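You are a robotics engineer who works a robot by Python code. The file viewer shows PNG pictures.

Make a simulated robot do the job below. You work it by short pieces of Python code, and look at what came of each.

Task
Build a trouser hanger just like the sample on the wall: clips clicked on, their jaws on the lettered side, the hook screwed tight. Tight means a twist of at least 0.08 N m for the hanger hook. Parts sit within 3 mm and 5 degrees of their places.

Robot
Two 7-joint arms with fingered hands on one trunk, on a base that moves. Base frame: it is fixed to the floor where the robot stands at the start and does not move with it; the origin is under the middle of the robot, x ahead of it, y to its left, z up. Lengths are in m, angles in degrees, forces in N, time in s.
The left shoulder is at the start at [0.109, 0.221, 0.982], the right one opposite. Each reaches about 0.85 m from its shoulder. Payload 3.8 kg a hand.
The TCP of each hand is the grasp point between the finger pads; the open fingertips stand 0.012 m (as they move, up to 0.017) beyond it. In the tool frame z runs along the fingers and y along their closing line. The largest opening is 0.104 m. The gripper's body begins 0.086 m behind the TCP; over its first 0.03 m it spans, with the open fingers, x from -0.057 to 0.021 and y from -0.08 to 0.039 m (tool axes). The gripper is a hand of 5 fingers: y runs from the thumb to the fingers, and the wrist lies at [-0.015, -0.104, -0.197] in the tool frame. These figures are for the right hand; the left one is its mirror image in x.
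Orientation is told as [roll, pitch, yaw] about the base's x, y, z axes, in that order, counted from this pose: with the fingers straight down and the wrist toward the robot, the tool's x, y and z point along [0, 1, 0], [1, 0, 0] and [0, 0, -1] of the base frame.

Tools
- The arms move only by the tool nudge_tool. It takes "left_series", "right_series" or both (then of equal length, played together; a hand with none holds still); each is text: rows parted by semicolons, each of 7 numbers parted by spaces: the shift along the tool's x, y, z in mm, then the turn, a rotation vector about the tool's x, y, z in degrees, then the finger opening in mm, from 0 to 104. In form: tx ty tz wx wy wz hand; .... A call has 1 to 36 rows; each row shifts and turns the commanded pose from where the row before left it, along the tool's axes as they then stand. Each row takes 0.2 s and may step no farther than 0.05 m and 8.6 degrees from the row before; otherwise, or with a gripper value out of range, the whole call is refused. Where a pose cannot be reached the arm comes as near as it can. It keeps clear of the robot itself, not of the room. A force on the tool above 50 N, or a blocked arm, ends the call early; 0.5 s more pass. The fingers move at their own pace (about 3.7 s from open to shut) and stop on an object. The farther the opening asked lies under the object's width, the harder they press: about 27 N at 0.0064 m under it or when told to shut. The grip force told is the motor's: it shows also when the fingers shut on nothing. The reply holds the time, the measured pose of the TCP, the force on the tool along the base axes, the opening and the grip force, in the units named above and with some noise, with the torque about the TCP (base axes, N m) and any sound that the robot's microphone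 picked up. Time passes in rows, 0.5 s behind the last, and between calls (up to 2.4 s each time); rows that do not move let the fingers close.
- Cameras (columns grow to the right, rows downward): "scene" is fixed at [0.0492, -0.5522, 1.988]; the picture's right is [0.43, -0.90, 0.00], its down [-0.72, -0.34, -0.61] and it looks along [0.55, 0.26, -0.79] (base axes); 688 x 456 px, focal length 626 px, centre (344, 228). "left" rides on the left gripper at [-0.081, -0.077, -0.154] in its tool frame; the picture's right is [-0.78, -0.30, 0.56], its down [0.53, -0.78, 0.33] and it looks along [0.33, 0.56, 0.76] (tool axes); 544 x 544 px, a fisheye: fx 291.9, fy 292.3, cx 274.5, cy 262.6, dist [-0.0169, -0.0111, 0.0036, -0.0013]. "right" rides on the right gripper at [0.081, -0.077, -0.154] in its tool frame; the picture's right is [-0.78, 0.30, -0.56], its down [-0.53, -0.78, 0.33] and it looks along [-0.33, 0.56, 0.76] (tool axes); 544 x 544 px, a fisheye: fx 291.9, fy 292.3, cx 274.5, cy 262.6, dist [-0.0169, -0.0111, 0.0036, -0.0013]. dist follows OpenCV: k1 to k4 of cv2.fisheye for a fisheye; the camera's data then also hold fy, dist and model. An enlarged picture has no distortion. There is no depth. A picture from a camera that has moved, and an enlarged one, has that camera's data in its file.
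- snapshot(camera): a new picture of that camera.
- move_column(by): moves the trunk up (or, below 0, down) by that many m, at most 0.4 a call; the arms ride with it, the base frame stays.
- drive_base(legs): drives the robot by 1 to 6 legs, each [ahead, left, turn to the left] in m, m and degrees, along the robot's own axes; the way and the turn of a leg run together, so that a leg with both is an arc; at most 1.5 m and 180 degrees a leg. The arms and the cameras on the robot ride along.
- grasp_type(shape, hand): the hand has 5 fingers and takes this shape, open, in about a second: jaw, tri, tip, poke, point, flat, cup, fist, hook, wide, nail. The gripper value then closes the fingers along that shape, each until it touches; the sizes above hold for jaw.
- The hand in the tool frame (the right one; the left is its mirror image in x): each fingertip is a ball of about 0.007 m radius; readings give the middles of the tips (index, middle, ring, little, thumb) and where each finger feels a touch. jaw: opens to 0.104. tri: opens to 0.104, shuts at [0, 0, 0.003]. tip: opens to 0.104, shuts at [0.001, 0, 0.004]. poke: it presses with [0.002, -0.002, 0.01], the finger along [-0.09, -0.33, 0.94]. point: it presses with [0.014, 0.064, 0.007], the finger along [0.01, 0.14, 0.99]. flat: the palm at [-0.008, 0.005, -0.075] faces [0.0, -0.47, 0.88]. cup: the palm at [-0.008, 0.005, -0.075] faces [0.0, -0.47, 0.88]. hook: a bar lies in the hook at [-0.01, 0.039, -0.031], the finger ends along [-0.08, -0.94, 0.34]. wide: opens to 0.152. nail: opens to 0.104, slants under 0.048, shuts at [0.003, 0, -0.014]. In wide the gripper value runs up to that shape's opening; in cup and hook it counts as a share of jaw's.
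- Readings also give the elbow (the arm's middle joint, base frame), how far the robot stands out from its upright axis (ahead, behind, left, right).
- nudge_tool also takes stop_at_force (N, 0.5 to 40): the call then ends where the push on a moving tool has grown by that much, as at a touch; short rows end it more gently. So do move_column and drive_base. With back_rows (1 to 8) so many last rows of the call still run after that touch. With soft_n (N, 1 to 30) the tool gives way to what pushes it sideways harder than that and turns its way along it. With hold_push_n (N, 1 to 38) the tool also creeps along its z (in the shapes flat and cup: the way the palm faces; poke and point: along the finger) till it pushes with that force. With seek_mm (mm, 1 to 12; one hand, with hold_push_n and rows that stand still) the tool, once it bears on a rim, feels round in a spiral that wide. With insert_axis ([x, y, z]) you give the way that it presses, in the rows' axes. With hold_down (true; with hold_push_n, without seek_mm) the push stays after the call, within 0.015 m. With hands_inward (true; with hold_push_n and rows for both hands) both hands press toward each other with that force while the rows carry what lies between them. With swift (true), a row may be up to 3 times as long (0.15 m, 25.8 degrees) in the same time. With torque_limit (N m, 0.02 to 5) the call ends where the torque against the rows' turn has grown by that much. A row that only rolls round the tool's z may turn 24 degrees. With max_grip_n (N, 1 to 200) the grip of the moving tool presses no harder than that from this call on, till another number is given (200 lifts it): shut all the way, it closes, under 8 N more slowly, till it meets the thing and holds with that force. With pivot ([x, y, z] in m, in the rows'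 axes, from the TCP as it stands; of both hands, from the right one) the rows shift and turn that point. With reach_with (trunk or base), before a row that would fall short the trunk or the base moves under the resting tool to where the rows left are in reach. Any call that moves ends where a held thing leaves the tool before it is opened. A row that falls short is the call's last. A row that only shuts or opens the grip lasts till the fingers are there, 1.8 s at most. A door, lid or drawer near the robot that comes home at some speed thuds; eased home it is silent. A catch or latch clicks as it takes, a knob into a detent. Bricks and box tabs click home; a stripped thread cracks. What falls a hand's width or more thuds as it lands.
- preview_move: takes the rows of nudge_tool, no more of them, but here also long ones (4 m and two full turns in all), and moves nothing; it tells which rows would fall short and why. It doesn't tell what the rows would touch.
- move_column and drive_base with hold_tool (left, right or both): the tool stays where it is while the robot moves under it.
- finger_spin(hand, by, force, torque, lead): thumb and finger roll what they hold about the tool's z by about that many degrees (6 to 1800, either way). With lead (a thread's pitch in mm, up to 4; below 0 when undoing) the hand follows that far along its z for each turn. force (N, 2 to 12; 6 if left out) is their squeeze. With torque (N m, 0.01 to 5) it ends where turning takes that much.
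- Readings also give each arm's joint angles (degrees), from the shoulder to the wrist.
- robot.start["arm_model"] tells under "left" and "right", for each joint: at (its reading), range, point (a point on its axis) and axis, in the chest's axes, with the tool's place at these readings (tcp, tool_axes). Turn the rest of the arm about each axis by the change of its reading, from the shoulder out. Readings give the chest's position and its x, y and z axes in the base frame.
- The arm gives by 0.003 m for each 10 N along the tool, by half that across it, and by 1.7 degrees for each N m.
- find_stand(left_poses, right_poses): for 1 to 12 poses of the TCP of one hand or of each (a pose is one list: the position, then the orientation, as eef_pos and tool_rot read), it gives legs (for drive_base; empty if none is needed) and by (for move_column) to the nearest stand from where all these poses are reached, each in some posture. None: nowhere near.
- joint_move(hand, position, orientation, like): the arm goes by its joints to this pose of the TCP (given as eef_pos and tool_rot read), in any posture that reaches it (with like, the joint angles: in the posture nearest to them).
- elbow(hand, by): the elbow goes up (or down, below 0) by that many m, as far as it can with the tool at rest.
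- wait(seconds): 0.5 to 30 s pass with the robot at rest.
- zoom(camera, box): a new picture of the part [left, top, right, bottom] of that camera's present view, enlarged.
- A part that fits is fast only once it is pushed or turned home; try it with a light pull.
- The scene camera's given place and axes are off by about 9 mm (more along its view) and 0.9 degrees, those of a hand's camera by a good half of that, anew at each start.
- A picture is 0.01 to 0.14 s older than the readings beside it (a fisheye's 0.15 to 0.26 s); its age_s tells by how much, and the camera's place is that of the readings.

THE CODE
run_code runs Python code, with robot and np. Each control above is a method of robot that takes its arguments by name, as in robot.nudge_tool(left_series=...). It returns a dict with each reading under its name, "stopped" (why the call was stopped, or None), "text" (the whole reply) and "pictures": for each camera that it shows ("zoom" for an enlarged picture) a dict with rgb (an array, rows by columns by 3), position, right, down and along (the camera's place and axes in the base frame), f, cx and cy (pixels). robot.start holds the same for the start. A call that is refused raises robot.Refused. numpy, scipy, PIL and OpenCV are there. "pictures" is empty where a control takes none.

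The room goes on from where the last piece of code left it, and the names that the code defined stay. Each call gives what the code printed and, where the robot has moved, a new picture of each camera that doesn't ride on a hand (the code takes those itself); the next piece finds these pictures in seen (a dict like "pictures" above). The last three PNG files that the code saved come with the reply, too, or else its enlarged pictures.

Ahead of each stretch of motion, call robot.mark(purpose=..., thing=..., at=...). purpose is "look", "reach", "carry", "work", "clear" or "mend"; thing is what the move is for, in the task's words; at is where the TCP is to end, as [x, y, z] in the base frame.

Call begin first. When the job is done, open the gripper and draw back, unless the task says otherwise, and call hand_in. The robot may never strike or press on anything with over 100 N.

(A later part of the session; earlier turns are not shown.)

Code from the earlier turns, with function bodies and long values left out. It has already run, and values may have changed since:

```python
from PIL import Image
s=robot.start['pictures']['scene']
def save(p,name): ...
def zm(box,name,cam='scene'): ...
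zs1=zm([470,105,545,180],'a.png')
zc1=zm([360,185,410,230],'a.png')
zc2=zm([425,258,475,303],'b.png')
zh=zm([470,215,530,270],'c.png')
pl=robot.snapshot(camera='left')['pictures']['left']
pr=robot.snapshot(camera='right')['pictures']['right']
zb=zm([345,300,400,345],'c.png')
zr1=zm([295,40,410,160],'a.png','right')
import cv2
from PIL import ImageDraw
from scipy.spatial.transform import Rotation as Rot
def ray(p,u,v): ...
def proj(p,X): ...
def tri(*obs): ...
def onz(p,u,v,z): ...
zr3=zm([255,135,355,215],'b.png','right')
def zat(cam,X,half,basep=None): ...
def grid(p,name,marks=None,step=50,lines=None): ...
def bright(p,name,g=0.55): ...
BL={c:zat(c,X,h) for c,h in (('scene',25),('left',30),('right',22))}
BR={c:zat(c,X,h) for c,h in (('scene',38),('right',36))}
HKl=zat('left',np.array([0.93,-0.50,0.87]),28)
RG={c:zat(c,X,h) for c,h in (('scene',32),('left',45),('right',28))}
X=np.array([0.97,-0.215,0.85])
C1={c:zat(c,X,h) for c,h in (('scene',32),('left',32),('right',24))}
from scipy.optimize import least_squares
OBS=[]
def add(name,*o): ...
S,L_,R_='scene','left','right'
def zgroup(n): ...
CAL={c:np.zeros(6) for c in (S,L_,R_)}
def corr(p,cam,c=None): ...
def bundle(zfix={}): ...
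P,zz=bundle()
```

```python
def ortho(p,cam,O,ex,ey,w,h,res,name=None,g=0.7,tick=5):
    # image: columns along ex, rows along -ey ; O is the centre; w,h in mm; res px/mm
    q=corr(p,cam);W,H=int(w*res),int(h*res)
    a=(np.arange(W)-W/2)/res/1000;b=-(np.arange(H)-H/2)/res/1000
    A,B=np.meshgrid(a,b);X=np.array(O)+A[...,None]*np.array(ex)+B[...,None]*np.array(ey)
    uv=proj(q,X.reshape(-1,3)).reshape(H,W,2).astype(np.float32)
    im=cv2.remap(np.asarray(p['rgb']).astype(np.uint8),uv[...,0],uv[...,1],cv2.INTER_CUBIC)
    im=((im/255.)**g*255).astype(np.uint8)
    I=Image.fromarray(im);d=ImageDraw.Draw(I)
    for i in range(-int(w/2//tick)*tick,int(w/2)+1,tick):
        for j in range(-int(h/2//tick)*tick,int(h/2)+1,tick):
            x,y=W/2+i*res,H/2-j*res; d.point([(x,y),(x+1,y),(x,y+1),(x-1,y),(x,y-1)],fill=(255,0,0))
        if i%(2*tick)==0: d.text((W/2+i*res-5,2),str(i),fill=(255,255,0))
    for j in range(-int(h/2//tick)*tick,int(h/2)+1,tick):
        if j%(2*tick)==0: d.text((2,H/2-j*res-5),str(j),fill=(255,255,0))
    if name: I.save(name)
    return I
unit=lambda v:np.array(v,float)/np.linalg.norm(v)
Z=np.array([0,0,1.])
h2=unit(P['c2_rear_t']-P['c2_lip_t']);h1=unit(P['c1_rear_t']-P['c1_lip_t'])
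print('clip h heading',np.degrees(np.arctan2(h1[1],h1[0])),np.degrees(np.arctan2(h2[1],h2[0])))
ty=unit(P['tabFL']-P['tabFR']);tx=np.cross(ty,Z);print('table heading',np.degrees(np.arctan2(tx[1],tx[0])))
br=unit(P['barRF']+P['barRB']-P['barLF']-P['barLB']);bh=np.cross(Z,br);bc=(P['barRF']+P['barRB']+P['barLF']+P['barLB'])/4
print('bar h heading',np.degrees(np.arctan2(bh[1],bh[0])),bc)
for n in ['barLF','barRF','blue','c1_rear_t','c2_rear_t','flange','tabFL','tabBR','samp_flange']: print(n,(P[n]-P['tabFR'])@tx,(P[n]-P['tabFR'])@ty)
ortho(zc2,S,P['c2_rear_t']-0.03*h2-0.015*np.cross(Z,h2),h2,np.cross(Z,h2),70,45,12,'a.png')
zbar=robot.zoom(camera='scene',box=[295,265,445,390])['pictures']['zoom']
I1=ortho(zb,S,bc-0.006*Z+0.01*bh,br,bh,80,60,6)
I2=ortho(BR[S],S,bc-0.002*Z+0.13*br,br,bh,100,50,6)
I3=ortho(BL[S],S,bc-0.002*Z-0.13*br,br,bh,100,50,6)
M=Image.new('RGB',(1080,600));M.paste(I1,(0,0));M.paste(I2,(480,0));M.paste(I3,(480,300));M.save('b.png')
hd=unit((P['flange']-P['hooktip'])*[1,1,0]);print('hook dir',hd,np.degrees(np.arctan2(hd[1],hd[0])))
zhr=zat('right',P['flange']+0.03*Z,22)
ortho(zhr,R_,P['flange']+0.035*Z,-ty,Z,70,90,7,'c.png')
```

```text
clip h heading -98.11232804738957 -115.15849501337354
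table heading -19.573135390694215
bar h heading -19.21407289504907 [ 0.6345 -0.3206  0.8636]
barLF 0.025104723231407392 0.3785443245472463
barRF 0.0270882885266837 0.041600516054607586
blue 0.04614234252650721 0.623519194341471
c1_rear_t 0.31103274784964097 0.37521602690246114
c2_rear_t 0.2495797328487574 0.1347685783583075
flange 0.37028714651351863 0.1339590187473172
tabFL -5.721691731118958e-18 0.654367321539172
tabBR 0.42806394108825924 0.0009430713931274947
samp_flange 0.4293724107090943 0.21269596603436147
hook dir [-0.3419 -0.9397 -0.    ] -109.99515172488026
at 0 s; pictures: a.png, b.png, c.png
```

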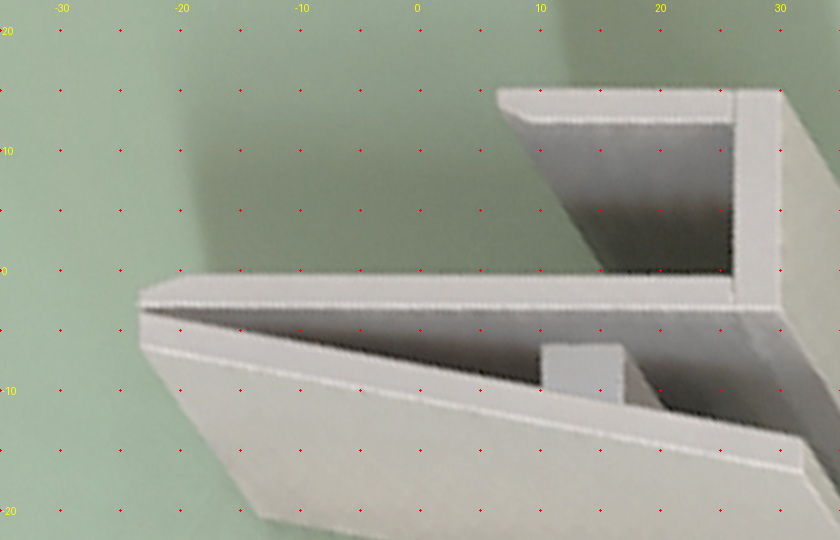

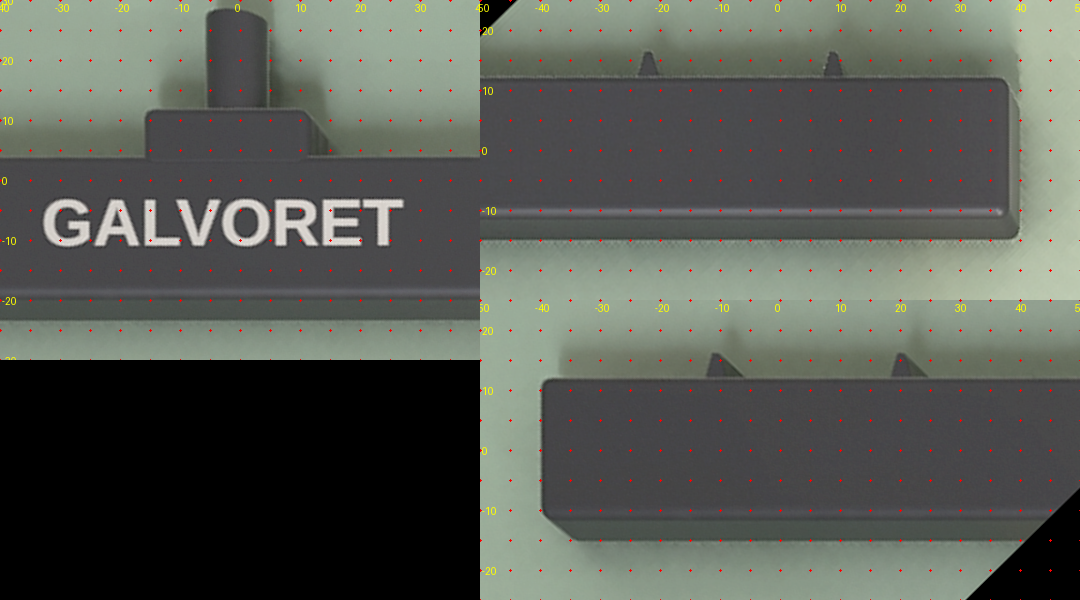

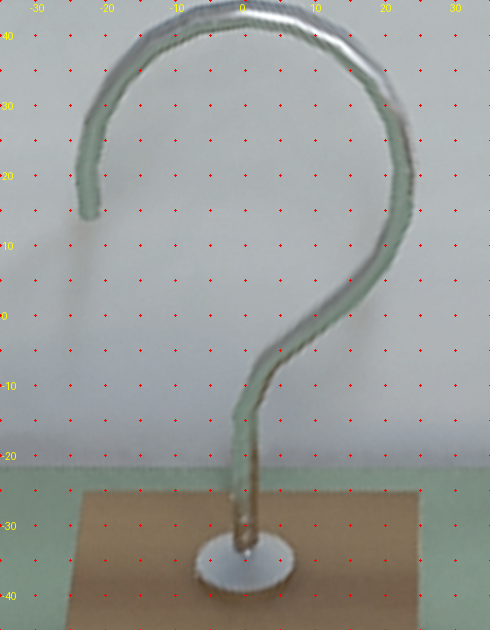

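```python
r=robot.snapshot(camera='scene');print(r['text'],r.keys())
prc=corr(pr,R_);plc=corr(pl,L_);sc=corr(s,S)
print('bin',onz(prc,365,483,0),'cab',onz(prc,335,512,0),onz(prc,310,540,0),'black',onz(prc,195,522,0.03))
print('base front',onz(plc,440,465,0.2),onz(plc,500,415,0.2),onz(prc,70,380,0.2),onz(prc,20,318,0.2))
print('leg',onz(prc,168,325,0),onz(prc,92,229,0),'post',onz(prc,74,226,0),onz(plc,393,334,0))
R0=np.array([[0,1,0],[1,0,0],[0,0,-1.]]).T
def rpy2R(a): return Rot.from_euler('xyz',a,degrees=True).as_matrix()@R0
def R2rpy(M): return Rot.from_matrix(M@R0.T).as_euler('xyz',degrees=True)
AM=robot.start['arm_model']
def fk(hand,q,full=False):
    m=AM[hand];R=np.eye(3);t=np.zeros(3);pts=[];axs=[]
    for i in range(7):
        p=np.array(m['point'][i]);a=np.array(m['axis'][i]);pts.append(R@p+t);axs.append(R@a)
        Ri=cv2.Rodrigues(a*np.radians(q[i]-m['at'][i]))[0]
        t=t+R@(p-Ri@p);R=R@Ri
    pos=R@np.array(m['tcp'])+t;Rt=R@np.array(m['tool_axes']).T
    return (pos,Rt,np.array(pts),np.array(axs)) if full else (pos,Rt)
def ik(hand,pos,R,q0,it=150,w=0.02):
    rg=np.array(AM[hand]['range']);q=np.array(q0,float);mid=rg.mean(1);hs=(rg[:,1]-rg[:,0])/2
    for k in range(it):
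        p,Rt,pts,ax=fk(hand,q,True)
        e=np.r_[pos-p,0.2*cv2.Rodrigues(R@Rt.T)[0].ravel()]
        J=np.vstack([np.cross(ax,p-pts).T,0.2*ax.T])
        Ji=J.T@np.linalg.inv(J@J.T+1e-4*np.eye(6))
        g=-((q-mid)/hs)**5*(5*w if k<it-15 else 0)
        dq=Ji@e+(np.eye(7)-Ji@J)@g;dq*=min(1,0.25/(np.abs(dq).max()+1e-9))
        q=np.clip(q+np.degrees(dq),rg[:,0],rg[:,1])
    return q,np.linalg.norm(e),pts
st=robot.start
Cp=np.array(st['chest position']);CR=np.array(st['chest axes']).T
for h in('left','right'):
    p,Rt,pts,ax=fk(h,st[h+'_joint angles'],True);print(h,Cp+CR@p,'\n',Cp+pts@CR.T,'\n',(pts-p)@Rt,ax[-1]@Rt)
    p,Rt,pts,ax=fk(h,[0]*7,True);print(pts,p)
```

```text
taken dict_keys(['stopped', 'text', 'taken', 'pictures'])
bin [ 0.1181 -2.0635  0.    ] cab [-0.1111 -1.8507  0.    ] [-0.3307 -1.7234  0.    ] black [-0.2592 -0.9406  0.03  ]
base front [0.1656 0.146  0.2   ] [ 0.2291 -0.1115  0.2   ] [ 0.1719 -0.2211  0.2   ] [0.252  0.0533 0.2   ]
leg [ 0.5949 -0.4846  0.    ] [0.7828 0.0588 0.    ] post [0.7417 0.1432 0.    ] [0.7431 0.139  0.    ]
left [0.5526 0.0733 1.1221] 
 [[0.1094 0.1521 0.9821]
 [0.1094 0.2211 0.9821]
 [0.1851 0.2553 1.0097]
 [0.3651 0.3127 1.0933]
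 [0.4089 0.25   1.1709]
 [0.4484 0.0884 1.3195]
 [0.4814 0.0884 1.2754]] 
 [[ 0.0793 -0.443   0.1405]
 [ 0.1483 -0.4429  0.1404]
 [ 0.1824 -0.3672  0.1127]
 [ 0.2396 -0.1873  0.0288]
 [ 0.1768 -0.1436 -0.0488]
 [ 0.015  -0.1044 -0.1973]
 [ 0.015  -0.0713 -0.1533]] [-0.0001 -0.6018 -0.7987]
[[ 0.0396  0.1522  0.0002]
 [ 0.0396  0.2212  0.0002]
 [ 0.0396  0.2212 -0.0874]
 [ 0.0693  0.2212 -0.2918]
 [ 0.0398  0.2211 -0.3967]
 [ 0.0399  0.2212 -0.6198]
 [ 0.0399  0.2211 -0.6748]] [ 0.0047  0.2061 -0.8402]
right [ 0.361  -0.3921  1.1403] 
 [[ 0.1094 -0.1521  0.9821]
 [ 0.1094 -0.2211  0.9821]
 [ 0.0775 -0.2958  1.0152]
 [ 0.0229 -0.4683  1.1145]
 [ 0.094  -0.4651  1.1971]
 [ 0.257  -0.407   1.3379]
 [ 0.29   -0.407   1.2939]] 
 [[ 0.2401 -0.2513  0.1586]
 [ 0.1711 -0.2513  0.1586]
 [ 0.0964 -0.2832  0.1256]
 [-0.0762 -0.3381  0.0265]
 [-0.073  -0.2671 -0.0562]
 [-0.015  -0.1044 -0.1973]
 [-0.0151 -0.0713 -0.1534]] [-0.0001  0.6018  0.7986]
[[ 0.0396 -0.152   0.0002]
 [ 0.0396 -0.221   0.0002]
 [ 0.0396 -0.221  -0.0875]
 [ 0.0693 -0.221  -0.2918]
 [ 0.0397 -0.221  -0.3967]
 [ 0.0397 -0.2211 -0.6198]
 [ 0.0398 -0.2211 -0.6748]] [ 0.0044 -0.206  -0.8402]
at 0 s; pictures: none, as the robot has not moved
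```

```python
zm([165,495,255,544],'a.png','right')
TO=P['tabFR']*[1,1,0];ZT=0.851
T2B=lambda X,Y,z:TO+X*tx+Y*ty+z*Z
def frame(y,z): y=unit(y);z=unit(z);return np.stack([np.cross(y,z),y,z],1)
def barpose(phi,ra,rb):
    f=np.radians(phi);r=np.sin(f)*tx-np.cos(f)*ty;t=np.cross(r,Z)
    return T2B(0,(rb-ra)*np.cos(f),ZT+0.012)-ra*r,r,t
def clipR(r,h,a):
    a=np.radians(a);return frame(-np.cross(r,h),np.cos(a)*r-np.sin(a)*h)
def poses(phi):
    c,r,t=barpose(phi,-0.058,0.028)
    D={}
    D['L_bar']=('left',bc-0.106*br,frame(bh,-Z))
    D['L_hold']=('left',c-0.106*r,frame(Z,-t))
    D['R_pick']=('right',P['c2_rear_t']-0.013*h2-0.014*np.cross(Z,h2)-0.008*Z,clipR(-Z,h2,30))
    D['R_place']=('right',c+0.122*r,clipR(r,Z,30))
    D['R_hold']=('right',c+0.052*r,frame(Z,-t))
    D['L_pick']=('left',P['c1_rear_t']-0.013*h1-0.014*np.cross(Z,h1)-0.008*Z,clipR(-Z,h1,30))
    D['L_place']=('left',c-0.128*r,clipR(r,Z,30))
    D['L_ring']=('left',P['blue'],frame(tx,-Z))
    D['L_ringp']=('left',c+0.04*Z,frame(tx,-Z))
    D['L_hook']=('left',P['flange']+0.08*Z,frame(tx,-Z))
    for yw in(60,15,-30,-75,-120,-165): D['L_scr%d'%yw]=('left',c+0.12*Z,rpy2R([0,0,yw]))
    return D
rng=np.random.default_rng(0)
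def chest(xy,hd,Cp=Cp,CR=CR):
    Rz=Rot.from_euler('z',hd,degrees=True).as_matrix();return np.r_[xy[:2],0]+Rz@Cp,Rz@CR
def solve(hand,pos,R,ch,seeds=6):
    cp,cr=ch;best=None;rg=np.array(AM[hand]['range'])
    for k in range(seeds):
        q0=np.array([40,40,0,80,0,0,0.])+rng.normal(size=7)*[25,20,30,20,70,60,70]
        q,e,pts=ik(hand,cr.T@(pos-cp),cr.T@R,np.clip(q0,rg[:,0],rg[:,1]),it=70)
        m=np.minimum(q-rg[:,0],rg[:,1]-q).min();sc_=m-e*5000
        if best is None or sc_>best[0]: best=(sc_,q,e,m,cp+cr@pts[3],pts[5])
    return best[1:]
D=poses(25)
for (X,Y,hd) in [(-0.56,0.08,-12),(-0.42,0.16,-20)]:
    ch=chest(T2B(X,Y,0),hd);print('stand',X,Y,hd,T2B(X,Y,0))
    for n,(h,p,R) in D.items():
        q,e,m,el,wr=solve(h,p,R,ch);print(' ',n,q.round(0),'e%.3f m%.0f'%(e,m),el.round(2),wr.round(2))
```

```text
stand -0.56 0.08 -12 [ 0.0281 -0.2431  0.    ]
  L_bar [ 97.  48. -60. 106.  59. -85.  44.] e0.000 m30 [0.43 0.1  0.94] [0.4  0.18 0.22]
  L_hold [  44.    8.  -69.  101. -101.  -83.   81.] e0.000 m31 [ 0.31 -0.06  0.72] [ 0.34 -0.07 -0.13]
  R_pick [ 110.   20.  -78.   57. -111.   55. -117.] e0.000 m43 [ 0.35 -0.61  0.98] [ 0.55 -0.12  0.25]
  R_place [ 46.   1. -18. 120. -38. -91. -40.] e0.000 m24 [ 0.24 -0.51  0.73] [ 0.37 -0.12  0.12]
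  R_hold [  32.   61.  -43.  118. -101.  -53.  145.] e0.000 m26 [ 0.09 -0.73  0.83] [ 0.39 -0.25 -0.11]
  L_pick [ 118.    2. -106.   23.   65.  -62.   23.] e0.056 m21 [ 0.45 -0.16  1.  ] [0.6  0.12 0.26]
  L_place [ 35.  15. -24. 136.  18. -75.  80.] e0.000 m8 [ 0.29 -0.01  0.71] [0.31 0.13 0.06]
  L_ring [118.  67. -86.  71.  92. -64.  -4.] e0.000 m51 [0.37 0.17 1.  ] [0.44 0.49 0.24]
  L_ringp [116.   3. -77.  85.  59. -92.  70.] e0.000 m23 [ 0.46 -0.12  1.02] [ 0.34 -0.1   0.24]
  L_hook [120. -19.  22.   7. -24. -58.  15.] e0.131 m4 [ 0.43 -0.21  1.02] [0.54 0.03 0.32]
  L_scr60 [ 135.  -23.  -79.   11.   60. -115.  108.] e0.146 m0 [ 0.38 -0.24  1.09] [ 0.41 -0.1   0.39]
  L_scr15 [ 138.  -11.  -88.   60.   78. -105.   93.] e0.000 m10 [ 0.41 -0.18  1.11] [ 0.31 -0.17  0.31]
  L_scr-30 [122.   3. -69.  79.  66. -93.  54.] e0.000 m22 [ 0.46 -0.12  1.05] [ 0.31 -0.08  0.32]
  L_scr-75 [117.   6. -63.  72.  85. -81.   4.] e0.000 m29 [ 0.47 -0.11  1.03] [ 0.37 -0.03  0.34]
  L_scr-120 [119.  -8. -56.  39. 102. -97. -53.] e0.000 m15 [ 0.44 -0.17  1.04] [ 0.45 -0.04  0.36]
  L_scr-165 [ 125.  -17.  -59.   21.  108. -114.  -97.] e0.042 m1 [ 0.39 -0.23  1.08] [ 0.46 -0.05  0.37]
stand -0.42 0.16 -20 [ 0.1868 -0.2146  0.    ]
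  L_bar [ 99.  65. -61. 142.  66. -96.  72.] e0.000 m2 [0.59 0.14 0.97] [0.24 0.17 0.16]
  L_hold [  25.    3.  -75.  109. -124.  -89.   69.] e0.000 m26 [ 0.39 -0.07  0.69] [ 0.22 -0.11 -0.17]
  R_pick [ 105.   37.  -75.   98. -118.   63. -100.] e0.000 m46 [ 0.4  -0.69  0.97] [ 0.43 -0.11  0.2 ]
  R_place [  70.   54.  -53.  144.    7. -112.    7.] e0.015 m0 [ 0.28 -0.72  0.87] [ 0.27 -0.14  0.07]
  R_hold [ -11.  -10.   15.  134.  130.  -46. -111.] e0.000 m10 [ 0.11 -0.38  0.72] [ 0.29 -0.28 -0.14]
  L_pick [  78.   -7.   -8.   74.  -34. -100.   -4.] e0.000 m15 [ 0.6  -0.17  0.85] [0.5  0.13 0.25]
  L_place [-12.   7. -46. 144. -27. -71.  70.] e0.212 m0 [0.24 0.02 0.72] [ 0.19  0.05 -0.1 ]
  L_ring [ 77. 116. -51. 118. 101. -53.   9.] e0.000 m26 [0.38 0.24 1.06] [0.24 0.48 0.17]
  L_ringp [141.   4. -92. 105. -97.  89. -78.] e0.000 m26 [ 0.6  -0.14  1.13] [ 0.21 -0.12  0.19]
  L_hook [116. -19.  -9.  19.  -3. -78.  23.] e0.016 m4 [ 0.57 -0.23  1.07] [0.51 0.   0.35]
  L_scr60 [ 154.  -23. -103.   53.  121. -115.  147.] e0.050 m0 [ 0.5  -0.24  1.15] [ 0.26 -0.23  0.3 ]
  L_scr15 [ 152.   -8.  -92.   82.  100. -108.  119.] e0.000 m7 [ 0.54 -0.19  1.17] [ 0.2  -0.18  0.27]
  L_scr-30 [142.   7. -83. 100. -94.  92. -95.] e0.000 m23 [ 0.6  -0.12  1.14] [ 0.19 -0.1   0.27]
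  L_scr-75 [121.  14. -66. 103.  84. -83.  36.] e0.000 m32 [ 0.65 -0.1   1.05] [ 0.24 -0.04  0.29]
  L_scr-120 [120.  12. -68.  88. 112. -79. -19.] e0.000 m35 [ 0.64 -0.11  1.04] [ 0.32 -0.03  0.32]
  L_scr-165 [130.  -0. -82.  62. -39.  96. 108.] e0.000 m19 [ 0.61 -0.17  1.08] [ 0.37 -0.08  0.34]
at 0 s; pictures: a.png
```

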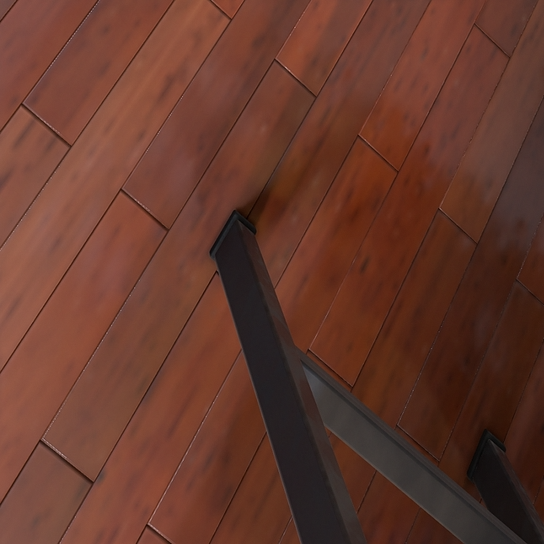

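```python
ZP={h:fk(h,[0]*7,True) for h in('left','right')}
for h in ZP: print(h,ZP[h][3].round(2).tolist())
def aik(hand,pos,R,psis=np.radians(np.arange(-30,151,10))):
    p0,Rt0,pts,ax=ZP[hand];ax=ax.round(0);sh=pts[1];el=pts[3];wr=pts[5]
    U,_,Vt=np.linalg.svd(R@Rt0.T);Rw=U@Vt;W=pos-Rw@(p0-wr);d=np.linalg.norm(W-sh)
    a=el-sh;b=wr-el;la,lb=np.linalg.norm(a),np.linalg.norm(b)
    cs=(d*d-la*la-lb*lb)/(2*la*lb)
    if cs>1: return None
    q4=np.arccos(cs)+np.arccos(a@b/la/lb)
    R4=cv2.Rodrigues(ax[3]*q4)[0];w0=unit(a+R4@b);e0=unit(a-(a@w0)*w0);F0=np.stack([w0,e0,np.cross(w0,e0)],1)
    w=unit(W-sh);dn=np.array([-0.3,0,-1.]);e1=unit(dn-(dn@w)*w);e2=np.cross(w,e1)*(1 if hand=='left' else -1)
    E=np.cos(psis)[:,None]*e1+np.sin(psis)[:,None]*e2
    Rs=np.stack([np.tile(w,(len(E),1)),E,np.cross(w,E)],2)@F0.T
    def dec(M,axs):
        idx=np.abs(axs).argmax(1);sg=axs[np.arange(3),idx]
        return Rot.from_matrix(M).as_euler(''.join('XYZ'[i] for i in idx),degrees=True),sg
    qs,sg=dec(Rs,ax[:3]);wrap=lambda x:(x+180)%360-180
    qsA=qs*sg;qsB=wrap(np.c_[qs[:,0]+180,180-qs[:,1],qs[:,2]+180]*sg)
    qw,sg=dec(np.transpose(Rs@R4,(0,2,1))@Rw,ax[4:]);qwA=qw*sg;qwB=wrap(np.c_[qw[:,0]+180,-qw[:,1],qw[:,2]+180]*sg)
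    Q=np.concatenate([np.c_[x,np.full(len(E),np.degrees(q4)),y] for x in(qsA,qsB) for y in(qwA,qwB)])
    rg=np.array(AM[hand]['range'],float);rg[3,0]=12;m=np.minimum(Q-rg[:,0],rg[:,1]-Q).min(1)
    EL=np.tile(sh+Rs@a,(4,1));sgn=1 if hand=='left' else -1
    # elbow clear of the trunk
    m=np.minimum(m,(np.hypot(np.maximum(EL[:,0],0)/0.24,EL[:,1]/0.23)-1)*150+5)
    i=m.argmax();return m[i],Q[i],EL[i],W
import warnings;warnings.filterwarnings('ignore')
def marg(D,names,X,Y,hd,verbose=False,**k):
    cp,cr=chest(T2B(X,Y,0),hd,**k);out=[]
    for n in names:
        h,p,R=D[n];o=aik(h,cr.T@(p-cp),cr.T@R);out.append(-50 if o is None else o[0])
        if verbose: print(' ',n,None if o is None else (round(o[0]),o[1].round(0),o[2].round(2),o[3].round(2)))
    return np.array(out)
N1=['L_bar','L_hold','R_pick','R_place','R_hold'];N2=['R_hold','L_pick','L_place','L_ring','L_ringp'];N3=['R_hold','L_ring','L_ringp','L_hook','L_scr15','L_scr-30','L_scr-75','L_scr-120']
for phi in(15,25):
  D=poses(phi)
  allN=list(D);res=[]
  for X in np.arange(-0.64,-0.33,0.03):
    for Y in np.arange(-0.12,0.41,0.05):
        for hd in(-50,-40,-30,-20,-10,0,10):
            res.append((X,Y,hd,*marg(D,allN,X,Y,hd)))
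  res=np.array(res)
  for N in(N1,N2,N3,N1+N2,N2+N3,N1+N2+N3):
    m=res[:,[3+allN.index(n) for n in N]].min(1);print(phi,len(N),[(res[i,:3].round(2).tolist(),round(m[i])) for i in np.argsort(-m)[:4]])
```

```text
left [[0.0, -1.0, 0.0], [1.0, 0.0, 0.0], [-0.0, 0.0, 1.0], [0.0, -1.0, 0.0], [-0.0, 0.0, 1.0], [-0.0, -1.0, 0.0], [-0.0, 0.0, 1.0]]
right [[0.0, -1.0, 0.0], [-1.0, -0.0, -0.0], [0.0, -0.0, -1.0], [0.0, -1.0, 0.0], [0.0, -0.0, -1.0], [0.0, -1.0, 0.0], [0.0, -0.0, -1.0]]
Traceback (most recent call last):
  File "code16", line 41, in <module>
    res.append((X,Y,hd,*marg(D,allN,X,Y,hd)))
                        ~~~~^^^^^^^^^^^^^^^
  File "code16", line 31, in marg
    h,p,R=D[n];o=aik(h,cr.T@(p-cp),cr.T@R);out.append(-50 if o is None else o[0])
                 ~~~^^^^^^^^^^^^^^^^^^^^^^
  File "code16", line 18, in aik
    qs,sg=dec(Rs,ax[:3]);wrap=lambda x:(x+180)%360-180
          ~~~^^^^^^^^^^^
  File "code16", line 17, in dec
    return Rot.from_matrix(M).as_euler(''.join('XYZ'[i] for i in idx),degrees=True),sg
           ~~~~~~~~~~~~~~~^^^
numpy.linalg.LinAlgError: SVD did not converge
at 0 s; pictures: none, as the robot has not moved
```

```python
_aik=aik
def aik(hand,pos,R,**k):
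    p0,Rt0,pts,ax=ZP[hand]
    if np.linalg.norm(pos-R@Rt0.T@(p0-pts[5])-pts[1])<0.15: return None
    return _aik(hand,pos,R,**k)
D=poses(25);marg(D,list(D),-0.56,0.08,-12,True)
cp,cr=chest(T2B(-0.56,0.08,0),-12);h,p,R=D['R_pick'];o=aik(h,cr.T@(p-cp),cr.T@R);print(cp+cr@fk(h,o[1])[0],p)
```

```text
L_bar (38, array([114.,  52., -81., 106.,  68., -76.,  49.]), array([0.23, 0.43, 0.09]), array([0.4 , 0.18, 0.22]))
  L_hold (30, array([ 46.,   8., -71., 101., -99., -85.,  80.]), array([ 0.26,  0.24, -0.2 ]), array([ 0.34, -0.07, -0.13]))
  R_pick (43, array([116.,  20., -91.,  57.,  79., -50.,  65.]), array([ 0.29, -0.29,  0.13]), array([ 0.55, -0.12,  0.25]))
  R_place (23, array([ 46.,   1., -18., 120., -37., -92., -40.]), array([ 0.27, -0.22, -0.18]), array([ 0.37, -0.12,  0.12]))
  R_hold (26, array([  33.,   62.,  -44.,  118., -101.,  -54.,  145.]), array([ 0.14, -0.47, -0.12]), array([ 0.39, -0.25, -0.11]))
  L_pick None
  L_place (8, array([ 28.,  -5., -18., 136.,  11., -80.,  61.]), array([ 0.2 ,  0.19, -0.24]), array([0.31, 0.13, 0.06]))
  L_ring (51, array([118.,  67., -86.,  71.,  92., -64.,  -4.]), array([0.16, 0.48, 0.07]), array([0.44, 0.49, 0.24]))
  L_ringp (28, array([126.,   5., -88.,  84.,  70., -84.,  74.]), array([0.28, 0.22, 0.18]), array([ 0.34, -0.1 ,  0.24]))
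  L_hook None
  L_scr60 None
  L_scr15 (12, array([ 141.,  -11.,  -92.,   60.,   83., -102.,   93.]), array([0.22, 0.14, 0.22]), array([ 0.31, -0.17,  0.31]))
  L_scr-30 (29, array([137.,   6., -88.,  79.,  84., -79.,  58.]), array([0.24, 0.22, 0.22]), array([ 0.31, -0.08,  0.32]))
  L_scr-75 (33, array([134.,  10., -89.,  72., 110., -65.,   2.]), array([0.25, 0.24, 0.21]), array([ 0.37, -0.03,  0.34]))
  L_scr-120 (18, array([130.,  -5., -86.,  39., 133., -88., -58.]), array([0.26, 0.17, 0.19]), array([ 0.45, -0.04,  0.36]))
  L_scr-165 None
[ 0.8022 -0.4451  0.8708] [ 0.8021 -0.4449  0.8708]
at 0 s; pictures: none, as the robot has not moved
```

```python
import time;t0=time.time()
for phi in(15,25):
  D=poses(phi)
  allN=sorted(set(N1+N2+N3));res=[]
  for X in np.arange(-0.64,-0.33,0.03):
    for Y in np.arange(-0.12,0.41,0.05):
        for hd in(-50,-40,-30,-20,-10,0,10):
            res.append((X,Y,hd,*marg(D,allN,X,Y,hd)))
  res=np.array(res)
  for nm,N in(('1',N1),('2',N2),('3',N3),('12',N1+N2),('23',N2+N3),('123',N1+N2+N3)):
    m=res[:,[3+allN.index(n) for n in N]].min(1);print(phi,nm,[(res[i,:3].round(2).tolist(),round(m[i])) for i in np.argsort(-m)[:4]])
print(time.time()-t0)
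```

```text
15 1 [([-0.58, 0.18, -20.0], 25), ([-0.61, 0.13, -10.0], 24), ([-0.55, 0.23, -30.0], 23), ([-0.58, 0.13, -10.0], 23)]
15 2 [([-0.52, 0.38, -40.0], 10), ([-0.55, 0.38, -50.0], 7), ([-0.49, 0.38, -40.0], 6), ([-0.49, 0.33, -30.0], 6)]
15 3 [([-0.52, 0.08, -50.0], 7), ([-0.52, 0.03, -50.0], 7), ([-0.49, 0.08, -50.0], 6), ([-0.49, 0.03, -40.0], 6)]
15 12 [([-0.49, 0.38, -40.0], 6), ([-0.49, 0.33, -30.0], 6), ([-0.52, 0.28, -30.0], 6), ([-0.46, 0.33, -30.0], 5)]
15 23 [([-0.46, -0.12, -30.0], 1), ([-0.43, -0.12, -20.0], 0), ([-0.49, -0.07, -40.0], -1), ([-0.4, -0.12, -10.0], -1)]
15 123 [([-0.4, -0.12, -20.0], -4), ([-0.43, -0.12, -20.0], -4), ([-0.4, -0.12, -10.0], -5), ([-0.43, -0.07, -20.0], -7)]
25 1 [([-0.55, 0.13, -20.0], 26), ([-0.58, 0.08, -10.0], 25), ([-0.61, 0.03, 0.0], 25), ([-0.55, 0.08, -20.0], 25)]
25 2 [([-0.55, 0.38, -50.0], 9), ([-0.52, 0.38, -40.0], 9), ([-0.52, 0.38, -50.0], 7), ([-0.52, 0.28, -30.0], 6)]
25 3 [([-0.49, 0.08, -50.0], 8), ([-0.52, 0.03, -50.0], 8), ([-0.52, 0.08, -50.0], 8), ([-0.49, 0.03, -40.0], 8)]
25 12 [([-0.52, 0.28, -30.0], 6), ([-0.52, 0.33, -40.0], 6), ([-0.49, 0.33, -30.0], 5), ([-0.49, 0.38, -40.0], 4)]
25 23 [([-0.46, -0.12, -30.0], -7), ([-0.49, -0.07, -50.0], -7), ([-0.43, 0.33, -50.0], -8), ([-0.4, 0.33, -50.0], -8)]
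25 123 [([-0.43, 0.33, -50.0], -8), ([-0.37, 0.33, -40.0], -9), ([-0.4, 0.38, -50.0], -10), ([-0.43, -0.12, -20.0], -10)]
6.459166049957275
at 0 s; pictures: none, as the robot has not moved
```

```python
from scipy.interpolate import PchipInterpolator
ST={'r':robot.start}
def show(r,hands=('left','right')):
    ST['r']=r
    print('stopped:',r['stopped'],'clock',r['clock'],{k:v for k,v in r.items() if k not in robot.start and k not in('pictures',)})
    for h in hands:
        print(h,r[h+'_eef_pos'],r[h+'_tool_rot'],'F',r[h+'_contact_force'],'M',r[h+'_moment'],'gap',r[h+'_finger_gap'],'g',r[h+'_gripper_force'],'q',r[h+'_joint angles'])
    return r
def pose(h):
    r=ST['r'];return np.array(r[h+'_eef_pos'],float),rpy2R(r[h+'_tool_rot'])
def leg_to(xy,hd):
    x,y,h=ST['r']['robot x, y, heading'];th=np.radians(hd-h)
    d=Rot.from_euler('z',-(np.radians(h)+th/2)).apply([xy[0]-x,xy[1]-y,0])/np.sinc(th/2/np.pi)
    return [round(float(d[0]),4),round(float(d[1]),4),round(float(hd-h),2)]
leg=leg_to(T2B(-0.555,0.13,0),-19.6);print(leg)
robot.mark(purpose='reach',thing='hanger bar',at=(bc-0.106*br).round(3).tolist())
r=show(robot.drive_base(legs=[leg]))
r=show(robot.grasp_type(shape='tri',hand='right'));print(r['text'])
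pl1=robot.snapshot(camera='left')['pictures']['left']; pr1=robot.snapshot(camera='right')['pictures']['right']
save(pl1,'a.png');save(pr1,'b.png')
```

```text
[0.0825, -0.1872, -19.9]
stopped: None clock 2.3 {}
left [0.5921, -0.3199, 1.1222] [0.1, 0.1, -20.0] F [-0.2, 0.1, 0.4] M [-0.04, 0.0, 0.02] gap 0.1035 g 0.0 q [130.7, 23.0, -55.5, 85.4, 70.5, -115.2, 53.2]
right [0.2535, -0.6929, 1.1406] [0.0, 0.0, -19.9] F [-0.9, -0.6, 0.3] M [-0.01, -0.01, 0.0] gap 0.1037 g 0.1 q [64.5, 121.5, 5.5, 104.4, 123.7, -93.8, 15.1]
stopped: None clock 3.2 {}
left [0.5921, -0.3203, 1.1221] [0.1, 0.1, -20.0] F [0.6, -0.4, 0.1] M [0.04, -0.04, 0.0] gap 0.1035 g 0.0 q [130.7, 23.0, -55.5, 85.4, 70.5, -115.2, 53.2]
right [0.2534, -0.6934, 1.1403] [0.0, 0.0, -19.9] F [-0.8, -0.2, 0.7] M [0.01, -0.01, 0.02] gap 0.1019 g 0.1 q [64.5, 121.5, 5.5, 104.4, 123.7, -93.8, 15.1]
clock: 3.2
left_eef_pos: [0.5921, -0.3203, 1.1221]
left_tool_rot: [0.1, 0.1, -20.0]
left_contact_force: [0.6, -0.4, 0.1]
left_moment: [0.04, -0.04, 0.0]
left_finger_gap: 0.1035
left_gripper_force: 0.0
left_shape: jaw
left_fingertips: [[-0.0061, 0.0581, 0.0032], [0.0119, 0.0589, 0.0042], [0.0275, 0.06, 0.0], [0.043, 0.0572, -0.0191], [-0.0007, -0.0587, 0.0014]]
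left_joint angles: [130.7, 23.0, -55.5, 85.4, 70.5, -115.2, 53.2]
left_elbow: [0.4983, -0.0294, 1.0975]
right_eef_pos: [0.2534, -0.6934, 1.1403]
right_tool_rot: [0.0, 0.0, -19.9]
right_contact_force: [-0.8, -0.2, 0.7]
right_moment: [0.01, -0.01, 0.02]
right_finger_gap: 0.1019
right_gripper_force: 0.1
right_shape: tri
right_fingertips: [[0.0083, 0.058, 0.0035], [-0.0088, 0.0593, 0.0038], [-0.0246, -0.0073, -0.0504], [-0.0369, -0.009, -0.0556], [0.0006, -0.0584, 0.0021]]
right_joint angles: [64.5, 121.5, 5.5, 104.4, 123.7, -93.8, 15.1]
right_elbow: [-0.0912, -0.6476, 1.1151]
trunk travel left (down, up): [-0.085, 0.371]
robot x, y, heading: [0.0473, -0.2007, -20.1]
stands out: [0.629, 0.369, 0.391, 0.542]
chest position: [0.1163, -0.224, 0.9965]
chest axes: [[0.88, -0.3201, -0.351], [0.3419, 0.9397, 0.0001], [0.3298, -0.12, 0.9364]]
at 3 s; pictures: scene, a.png, b.png
```

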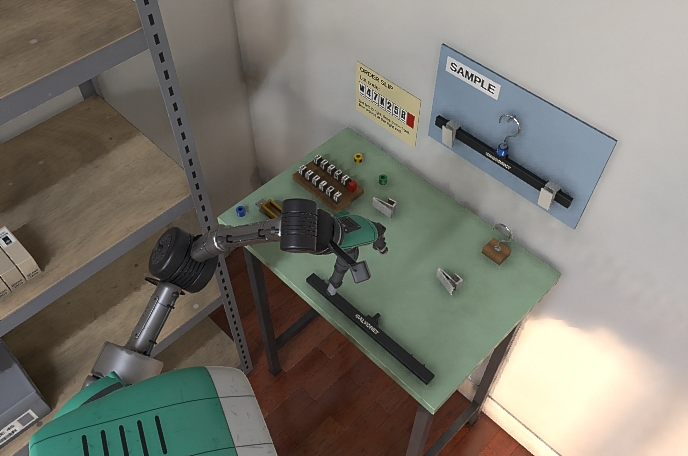

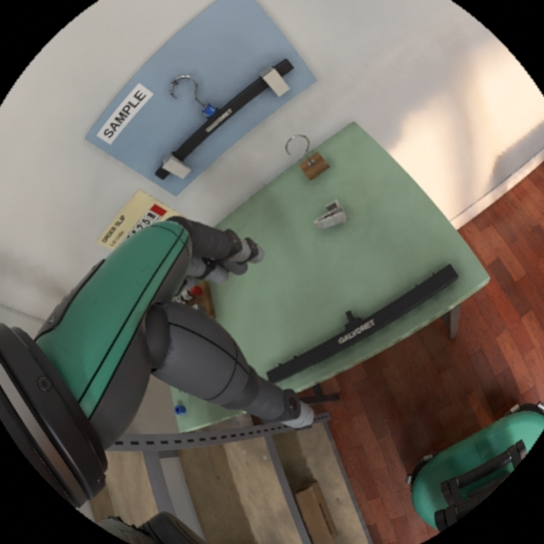

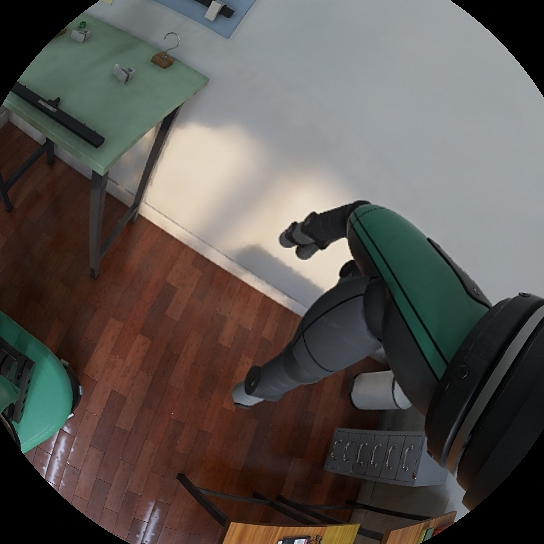

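```python
A1=zat('left',np.array([0.86,-0.47,0.875]),55,pl1);save(A1,'a.png')
A2=zat('left',np.array([0.57,-0.475,0.855]),36,pl1);bright(A2,'b.png')
A3=zat('left',np.array([0.685,-0.18,0.855]),36,pl1);bright(A3,'c.png')
def pred(p,cam,names):
    q=corr(p,cam)
    for n in names:
        uv=proj(q,P[n])[0]
        if 0<uv[0]<p['rgb'].shape[1] and 0<uv[1]<p['rgb'].shape[0]: print(n,uv.round(0),end='; ')
    print()
for a in(A1,A2,A3): pred(a,L_,P)
```

```text
blkBL [155. 211.]; blkBR [243. 142.]; blkFL [185. 262.]; blkFLb [205. 286.]; blkFR [277. 190.]; blkFRb [294. 217.]; c2_front_t [335. 402.]; c2_jtip_b [247. 505.]; c2_jtip_t [219. 477.]; c2_jtop_b [375. 456.]; c2_jtop_t [351. 424.]; c2_lip_t [267. 400.]; c2_rear_t [319. 369.]; flange [211. 199.]; hooktip [118. 161.]; 
barRB [190. 213.]; barRF [252. 280.]; barRFb [251. 292.]; tabFR [505. 294.]; tabFRb [490. 321.]; 
barLB [171. 271.]; barLF [197. 362.]; barLFb [222. 364.];
at 3 s; pictures: a.png, b.png, c.png
```

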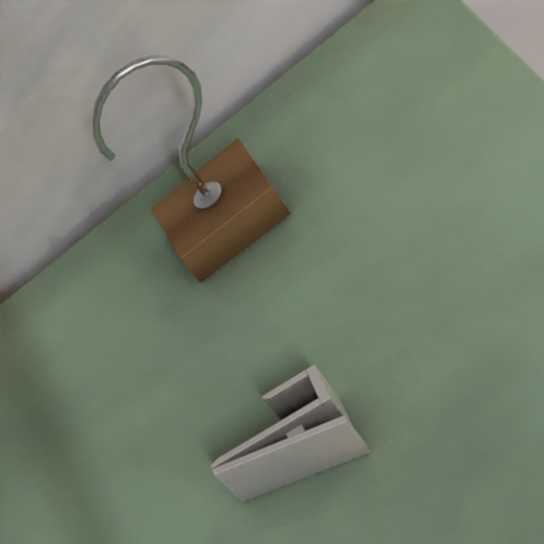

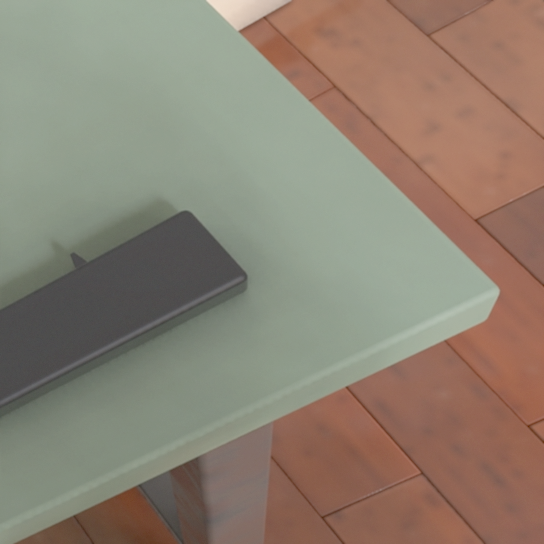

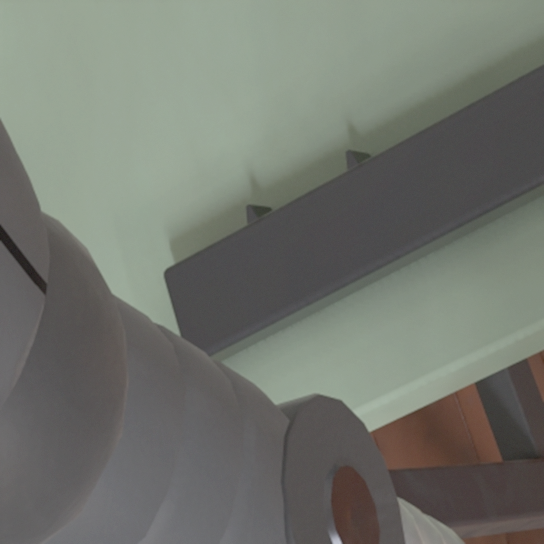

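```python
B1=zat('right',np.array([0.86,-0.47,0.875]),40,pr1);save(B1,'a.png')
B2=zat('right',np.array([0.56,-0.485,0.85]),30,pr1);bright(B2,'b.png')
for a in(B1,B2): pred(a,R_,P)
B3=zm([275,190,405,305],'c.png')
p,R=pose('left');print(proj(corr(B3,S),p+np.array(r['left_fingertips'])@R.T),proj(corr(B3,S),pl1['position']))
```

```text
blkBL [391. 301.]; blkBR [448. 353.]; blkFL [361. 314.]; blkFLb [358. 341.]; blkFR [421. 367.]; blkFRb [417. 391.]; c2_front_t [287. 377.]; c2_jtip_b [209. 351.]; c2_jtip_t [207. 310.]; c2_jtop_b [273. 421.]; c2_jtop_t [274. 384.]; c2_lip_t [275. 343.]; c2_rear_t [306. 371.]; flange [406. 331.]; hooktip [389. 235.]; 
barRB [362. 214.]; barRF [315. 249.]; barRFb [316. 271.]; tabFR [387. 398.]; tabFRb [386. 441.]; 
[[529.3692 245.646 ]
 [500.0623 221.8307]
 [476.1064 194.0391]
 [447.1256 150.6669]
 [325.087  398.9871]] [[440.7158 325.5989]]
at 3 s; pictures: a.png, b.png, c.png
```

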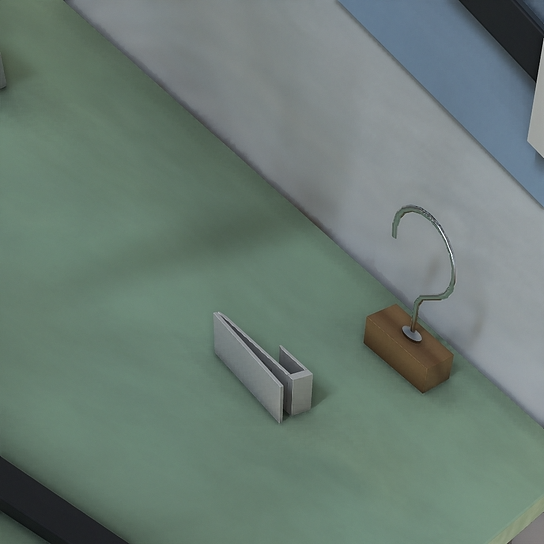

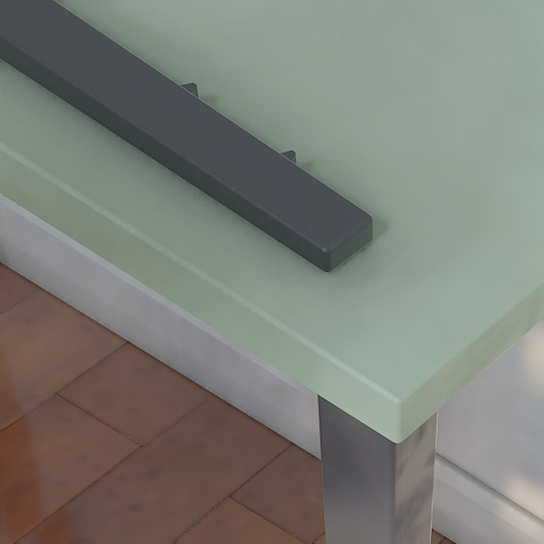

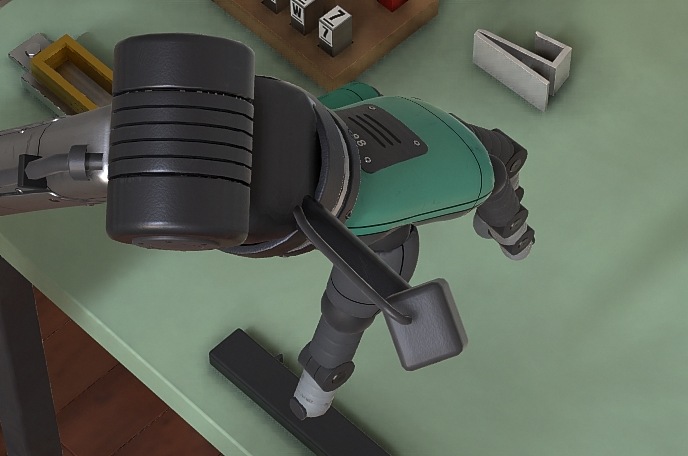

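```python
def addv(cam,p,**pts):
    for n,(u,v) in pts.items(): add(n,(cam,p,u,v))
addv(L_,A1,blkBL=(151,207),blkBR=(239,139),blkFL=(181,258),blkFLb=(200,282),blkFR=(272,186),blkFRb=(290,213),c2_front_t=(331,398),c2_jtip_b=(242,501),c2_jtip_t=(214,473),c2_jtop_b=(370,452),c2_jtop_t=(346,420),c2_lip_t=(262,396),c2_rear_t=(314,365),flange=(207,195),hooktip=(112,158))
addv(L_,A2,barRB=(187,209),barRF=(248,276),barRFb=(246,289),tabFR=(501,290),tabFRb=(487,319))
addv(L_,A3,barLB=(163,270))
addv(R_,B1,blkBL=(397,304),blkBR=(454,355),blkFL=(366,316),blkFLb=(364,343),blkFR=(427,369),blkFRb=(424,393),c2_front_t=(294,379),c2_jtip_b=(215,353),c2_jtip_t=(213,312),c2_jtop_b=(280,423),c2_jtop_t=(281,386),c2_lip_t=(281,345),c2_rear_t=(313,373),flange=(412,333),hooktip=(394,237))
addv(R_,B2,barRB=(373,217),barRF=(328,252),barRFb=(329,273),tabFR=(400,401),tabFRb=(399,444))
P,zz=bundle()
def derive():
    global h1,h2,tx,ty,br,bh,bc,TO
    h2=unit(P['c2_rear_t']-P['c2_lip_t']);h1=unit(P['c1_rear_t']-P['c1_lip_t'])
    ty=unit(P['tabFL']-P['tabFR']);tx=np.cross(ty,Z);TO=P['tabFR']*[1,1,0]
    br=unit(P['barRF']+P['barRB']-P['barLF']-P['barLB']);bh=np.cross(Z,br);bc=(P['barRF']+P['barRB']+P['barLF']+P['barLB'])/4
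    hd=lambda v:round(float(np.degrees(np.arctan2(v[1],v[0]))),2)
    print({k:round(float(v),4) for k,v in zz.items()})
    print('len',np.linalg.norm(P['barRF']-P['barLF']),'blk',np.linalg.norm(P['blkFL']-P['blkFR']),'bc',bc,'TO',TO,hd(tx),hd(bh),hd(h1),hd(h2),'jaw',hd(P['c1_jtop_t']+P['c1_jtop_b']-P['c1_jtip_t']-P['c1_jtip_b']),hd(P['c2_jtop_t']+P['c2_jtop_b']-P['c2_jtip_t']-P['c2_jtip_b']))
    for n in('c1_rear_t','c2_rear_t','blue','flange'): print(n,P[n])
derive()
```

```text
rms px 1.0977563567068365 [('barLFb', 'left', array([-2.6,  3.9])), ('tabFLb', 'right', array([2.6, 3.3])), ('barLFb', 'right', array([2. , 3.1])), ('tabFLb', 'left', array([-3.1,  2.7])), ('blue', 'right', array([2.5, 1.1]))]
scene [-0.0896 -0.2096 -0.1396] [ -0.6203 -10.0928   0.4008]
left [ 0.3282  0.0305 -0.6537] [ 3.3472 -1.0473  3.5977]
right [-0.2243 -0.645  -0.0646] [ 0.3976  2.6105 -4.8235]
sd xy [3.1477 2.2228 3.1049 2.1834] sd z 3.225678896655154
{'bar': 0.8617, 'blk': 0.8693, 'clip': 0.876, 'flange': 0.8713, 'goldA': 0.8744, 'hooktip': 0.9208, 'ring': 0.8676, 'samp_flange': 1.0883, 'tab': 0.8505, 'under': 0.8271}
len 0.338319104107485 blk 0.04926130845109534 bc [ 0.6344 -0.3219  0.8617] TO [ 0.5296 -0.5087  0.    ] -19.32 -18.94 -97.73 -114.88 jaw -107.97 -125.56
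c1_rear_t [ 0.9489 -0.2567  0.876 ]
c2_rear_t [ 0.8114 -0.464   0.876 ]
blue [0.7793 0.0655 0.8676]
flange [ 0.9261 -0.5053  0.8713]
at 3 s; pictures: none, as the robot has not moved
```

```python
VIEW={}
def vkey(c,p): return (c,)+tuple(np.round(np.array(p['position']),4))
def bundle(zfix={},sv=(0.0015,0.001)):
    names=sorted({o[0] for o in OBS});groups=sorted({zgroup(n) for n in names});views=sorted({vkey(o[1],o[2]) for o in OBS if o[1]!=S})
    P0={n:tri(*[(corr(p,c),u,v) for m,c,p,u,v in OBS if m==n])[0] for n in names}
    n0=18+6*len(views)
    x0=np.concatenate([CAL[S],CAL[L_],CAL[R_],np.zeros(6*len(views))]+[P0[n][:2] for n in names]+[[np.mean([P0[n][2] for n in names if zgroup(n)==g])] for g in groups])
    pics={}
    for n,c,p,u,v in OBS: pics.setdefault((vkey(c,p),p['f'],p['cx'],p['cy']),[c,p,[],[]]);e=pics[(vkey(c,p),p['f'],p['cx'],p['cy'])];e[2].append(n);e[3].append((u,v))
    def un(x):
        cal={S:x[:6],L_:x[6:12],R_:x[12:18]};zz=dict(zip(groups,x[n0+2*len(names):]));vw={k:x[18+6*i:24+6*i] for i,k in enumerate(views)}
        return cal,{n:np.array([x[n0+2*i],x[n0+1+2*i],zz[zgroup(n)]]) for i,n in enumerate(names)},zz,vw
    def f(x):
        cal,P,zz,vw=un(x);r=[]
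        for k,(c,p,ns,uv) in pics.items(): r+=list(((proj(corr(p,c,cal[c]+vw.get(k[0],0)),np.array([P[n] for n in ns]))-uv)/1.2).ravel())
        for c,k in((S,1),(L_,.55),(R_,.55)):
            r+=list(cal[c][:3]/(np.radians(.55)*k))+list(cal[c][3:]/(np.array([.005,.005,.008])*k))
        for v in vw.values(): r+=list(v[:3]/sv[0])+list(v[3:]/sv[1])
        for g,(z,sg) in zfix.items(): r.append((zz[g]-z)/sg)
        r.append((np.linalg.norm(P['blkFL']-P['blkFR'])-0.05)/0.0003);r.append((np.linalg.norm(P['blkFL']-P['blkBL'])-0.04)/0.0003)
        return np.array(r)
    so=least_squares(f,x0,x_scale=1e-3);cal,P,zz,vw=un(so.x)
    CAL.update({k:v.copy() for k,v in cal.items()});VIEW.update(vw)
    print('rms px',so.fun[:2*len(OBS)].std()*1.2)
    sd=np.sqrt(np.diag(np.linalg.inv(so.jac.T@so.jac)))
    for c in cal: print(c,np.degrees(cal[c][:3]).round(2),(cal[c][3:]*1000).round(1))
    for k,v in vw.items(): print(' ',k[0],np.array(k[1:]),np.degrees(v[:3]).round(2),(v[3:]*1000).round(1))
    print('sd xy',sd[n0:n0+2]*1000,'sd z',sd[-1]*1000)
    return P,zz
P,zz=bundle();derive()
def mkrows(p0,R0_,g0,wps,n,ease=True):
    # wps: list of (s in 0..1, pos, R, gap)
    ss=[0]+[w[0] for w in wps]
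    fp=PchipInterpolator(ss,np.array([p0]+[w[1] for w in wps]))
    fr=PchipInterpolator(ss,np.array([np.zeros(3)]+[Rot.from_matrix(w[2]@R0_.T).as_rotvec() for w in wps]))
    u=np.arange(1,n+1)/n
    if ease: u=0.45*u+0.55*(3*u*u-2*u**3)
    rows=[];p,R=np.array(p0),R0_;tr=[]
    for x in u:
        p1=fp(x);R1=Rot.from_rotvec(fr(x)).as_matrix()@R0_
        g=[w[3] for w in wps if w[0]>=x-1e-9][0]
        rows.append(np.r_[R.T@(p1-p)*1000,Rot.from_matrix(R.T@R1).as_rotvec(degrees=True),g]);p,R=p1,R1;tr.append((p1,R1))
    return np.array(rows),tr
txt=lambda rows:'; '.join(' '.join('%.3f'%v for v in r) for r in rows)
def chk(rows): return 'max step %.1f mm %.1f deg'%(np.linalg.norm(rows[:,:3],axis=1).max(),np.linalg.norm(rows[:,3:6],axis=1).max())
ZT=zz['tab']
gL=(bc-0.1055*br)*[1,1,0];RL=frame(bh,-Z)
rowsL,_=mkrows(*pose('left'),104,[(1,gL+(ZT+0.06)*Z,RL,44)],12);print(chk(rowsL))
print(robot.preview_move(left_series=txt(rowsL))['text'])
```

```text
rms px 0.5801122879581797
scene [ 0.11 -0.1  -0.01] [-1.2 -8.1 -1.6]
left [ 0.52  0.05 -0.5 ] [ 0.8 -1.7  4.4]
right [-0.08 -0.48  0.11] [-1.   2.3 -2.9]
  left [ 0.4767 -0.0073  1.2749] [ 0.02 -0.05 -0.04] [-0.7  0.3 -0.2]
  left [ 0.4941 -0.3684  1.276 ] [0.02 0.05 0.  ] [ 0.8 -0.5  0.4]
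  right [ 0.2093 -0.5893  1.2945] [ 0.01 -0.04 -0.01] [-0.5  0.1 -0.1]
  right [ 0.2834 -0.3101  1.2952] [-0.02  0.01  0.01] [ 0.4  0.2 -0. ]
sd xy [3.0607 2.3712] sd z 3.4595902274992567
{'bar': 0.8604, 'blk': 0.8698, 'clip': 0.8757, 'flange': 0.8718, 'goldA': 0.8716, 'hooktip': 0.9213, 'ring': 0.866, 'samp_flange': 1.0894, 'tab': 0.8499, 'under': 0.8259}
len 0.3394722444032142 blk 0.04970867616402651 bc [ 0.6379 -0.3222  0.8604] TO [ 0.5318 -0.5091  0.    ] -19.51 -19.15 -97.97 -115.14 jaw -108.24 -125.81
c1_rear_t [ 0.9538 -0.2577  0.8757]
c2_rear_t [ 0.8146 -0.4653  0.8757]
blue [0.7852 0.067  0.866 ]
flange [ 0.9292 -0.5069  0.8718]
max step 26.1 mm 0.1 deg
every row is in reach
left fingertips at the last pose, as now bent (base frame): [[0.725, -0.247, 0.907], [0.732, -0.231, 0.906], [0.738, -0.215, 0.91], [0.74, -0.2, 0.929], [0.617, -0.203, 0.908]]
at 3 s; pictures: scene
```

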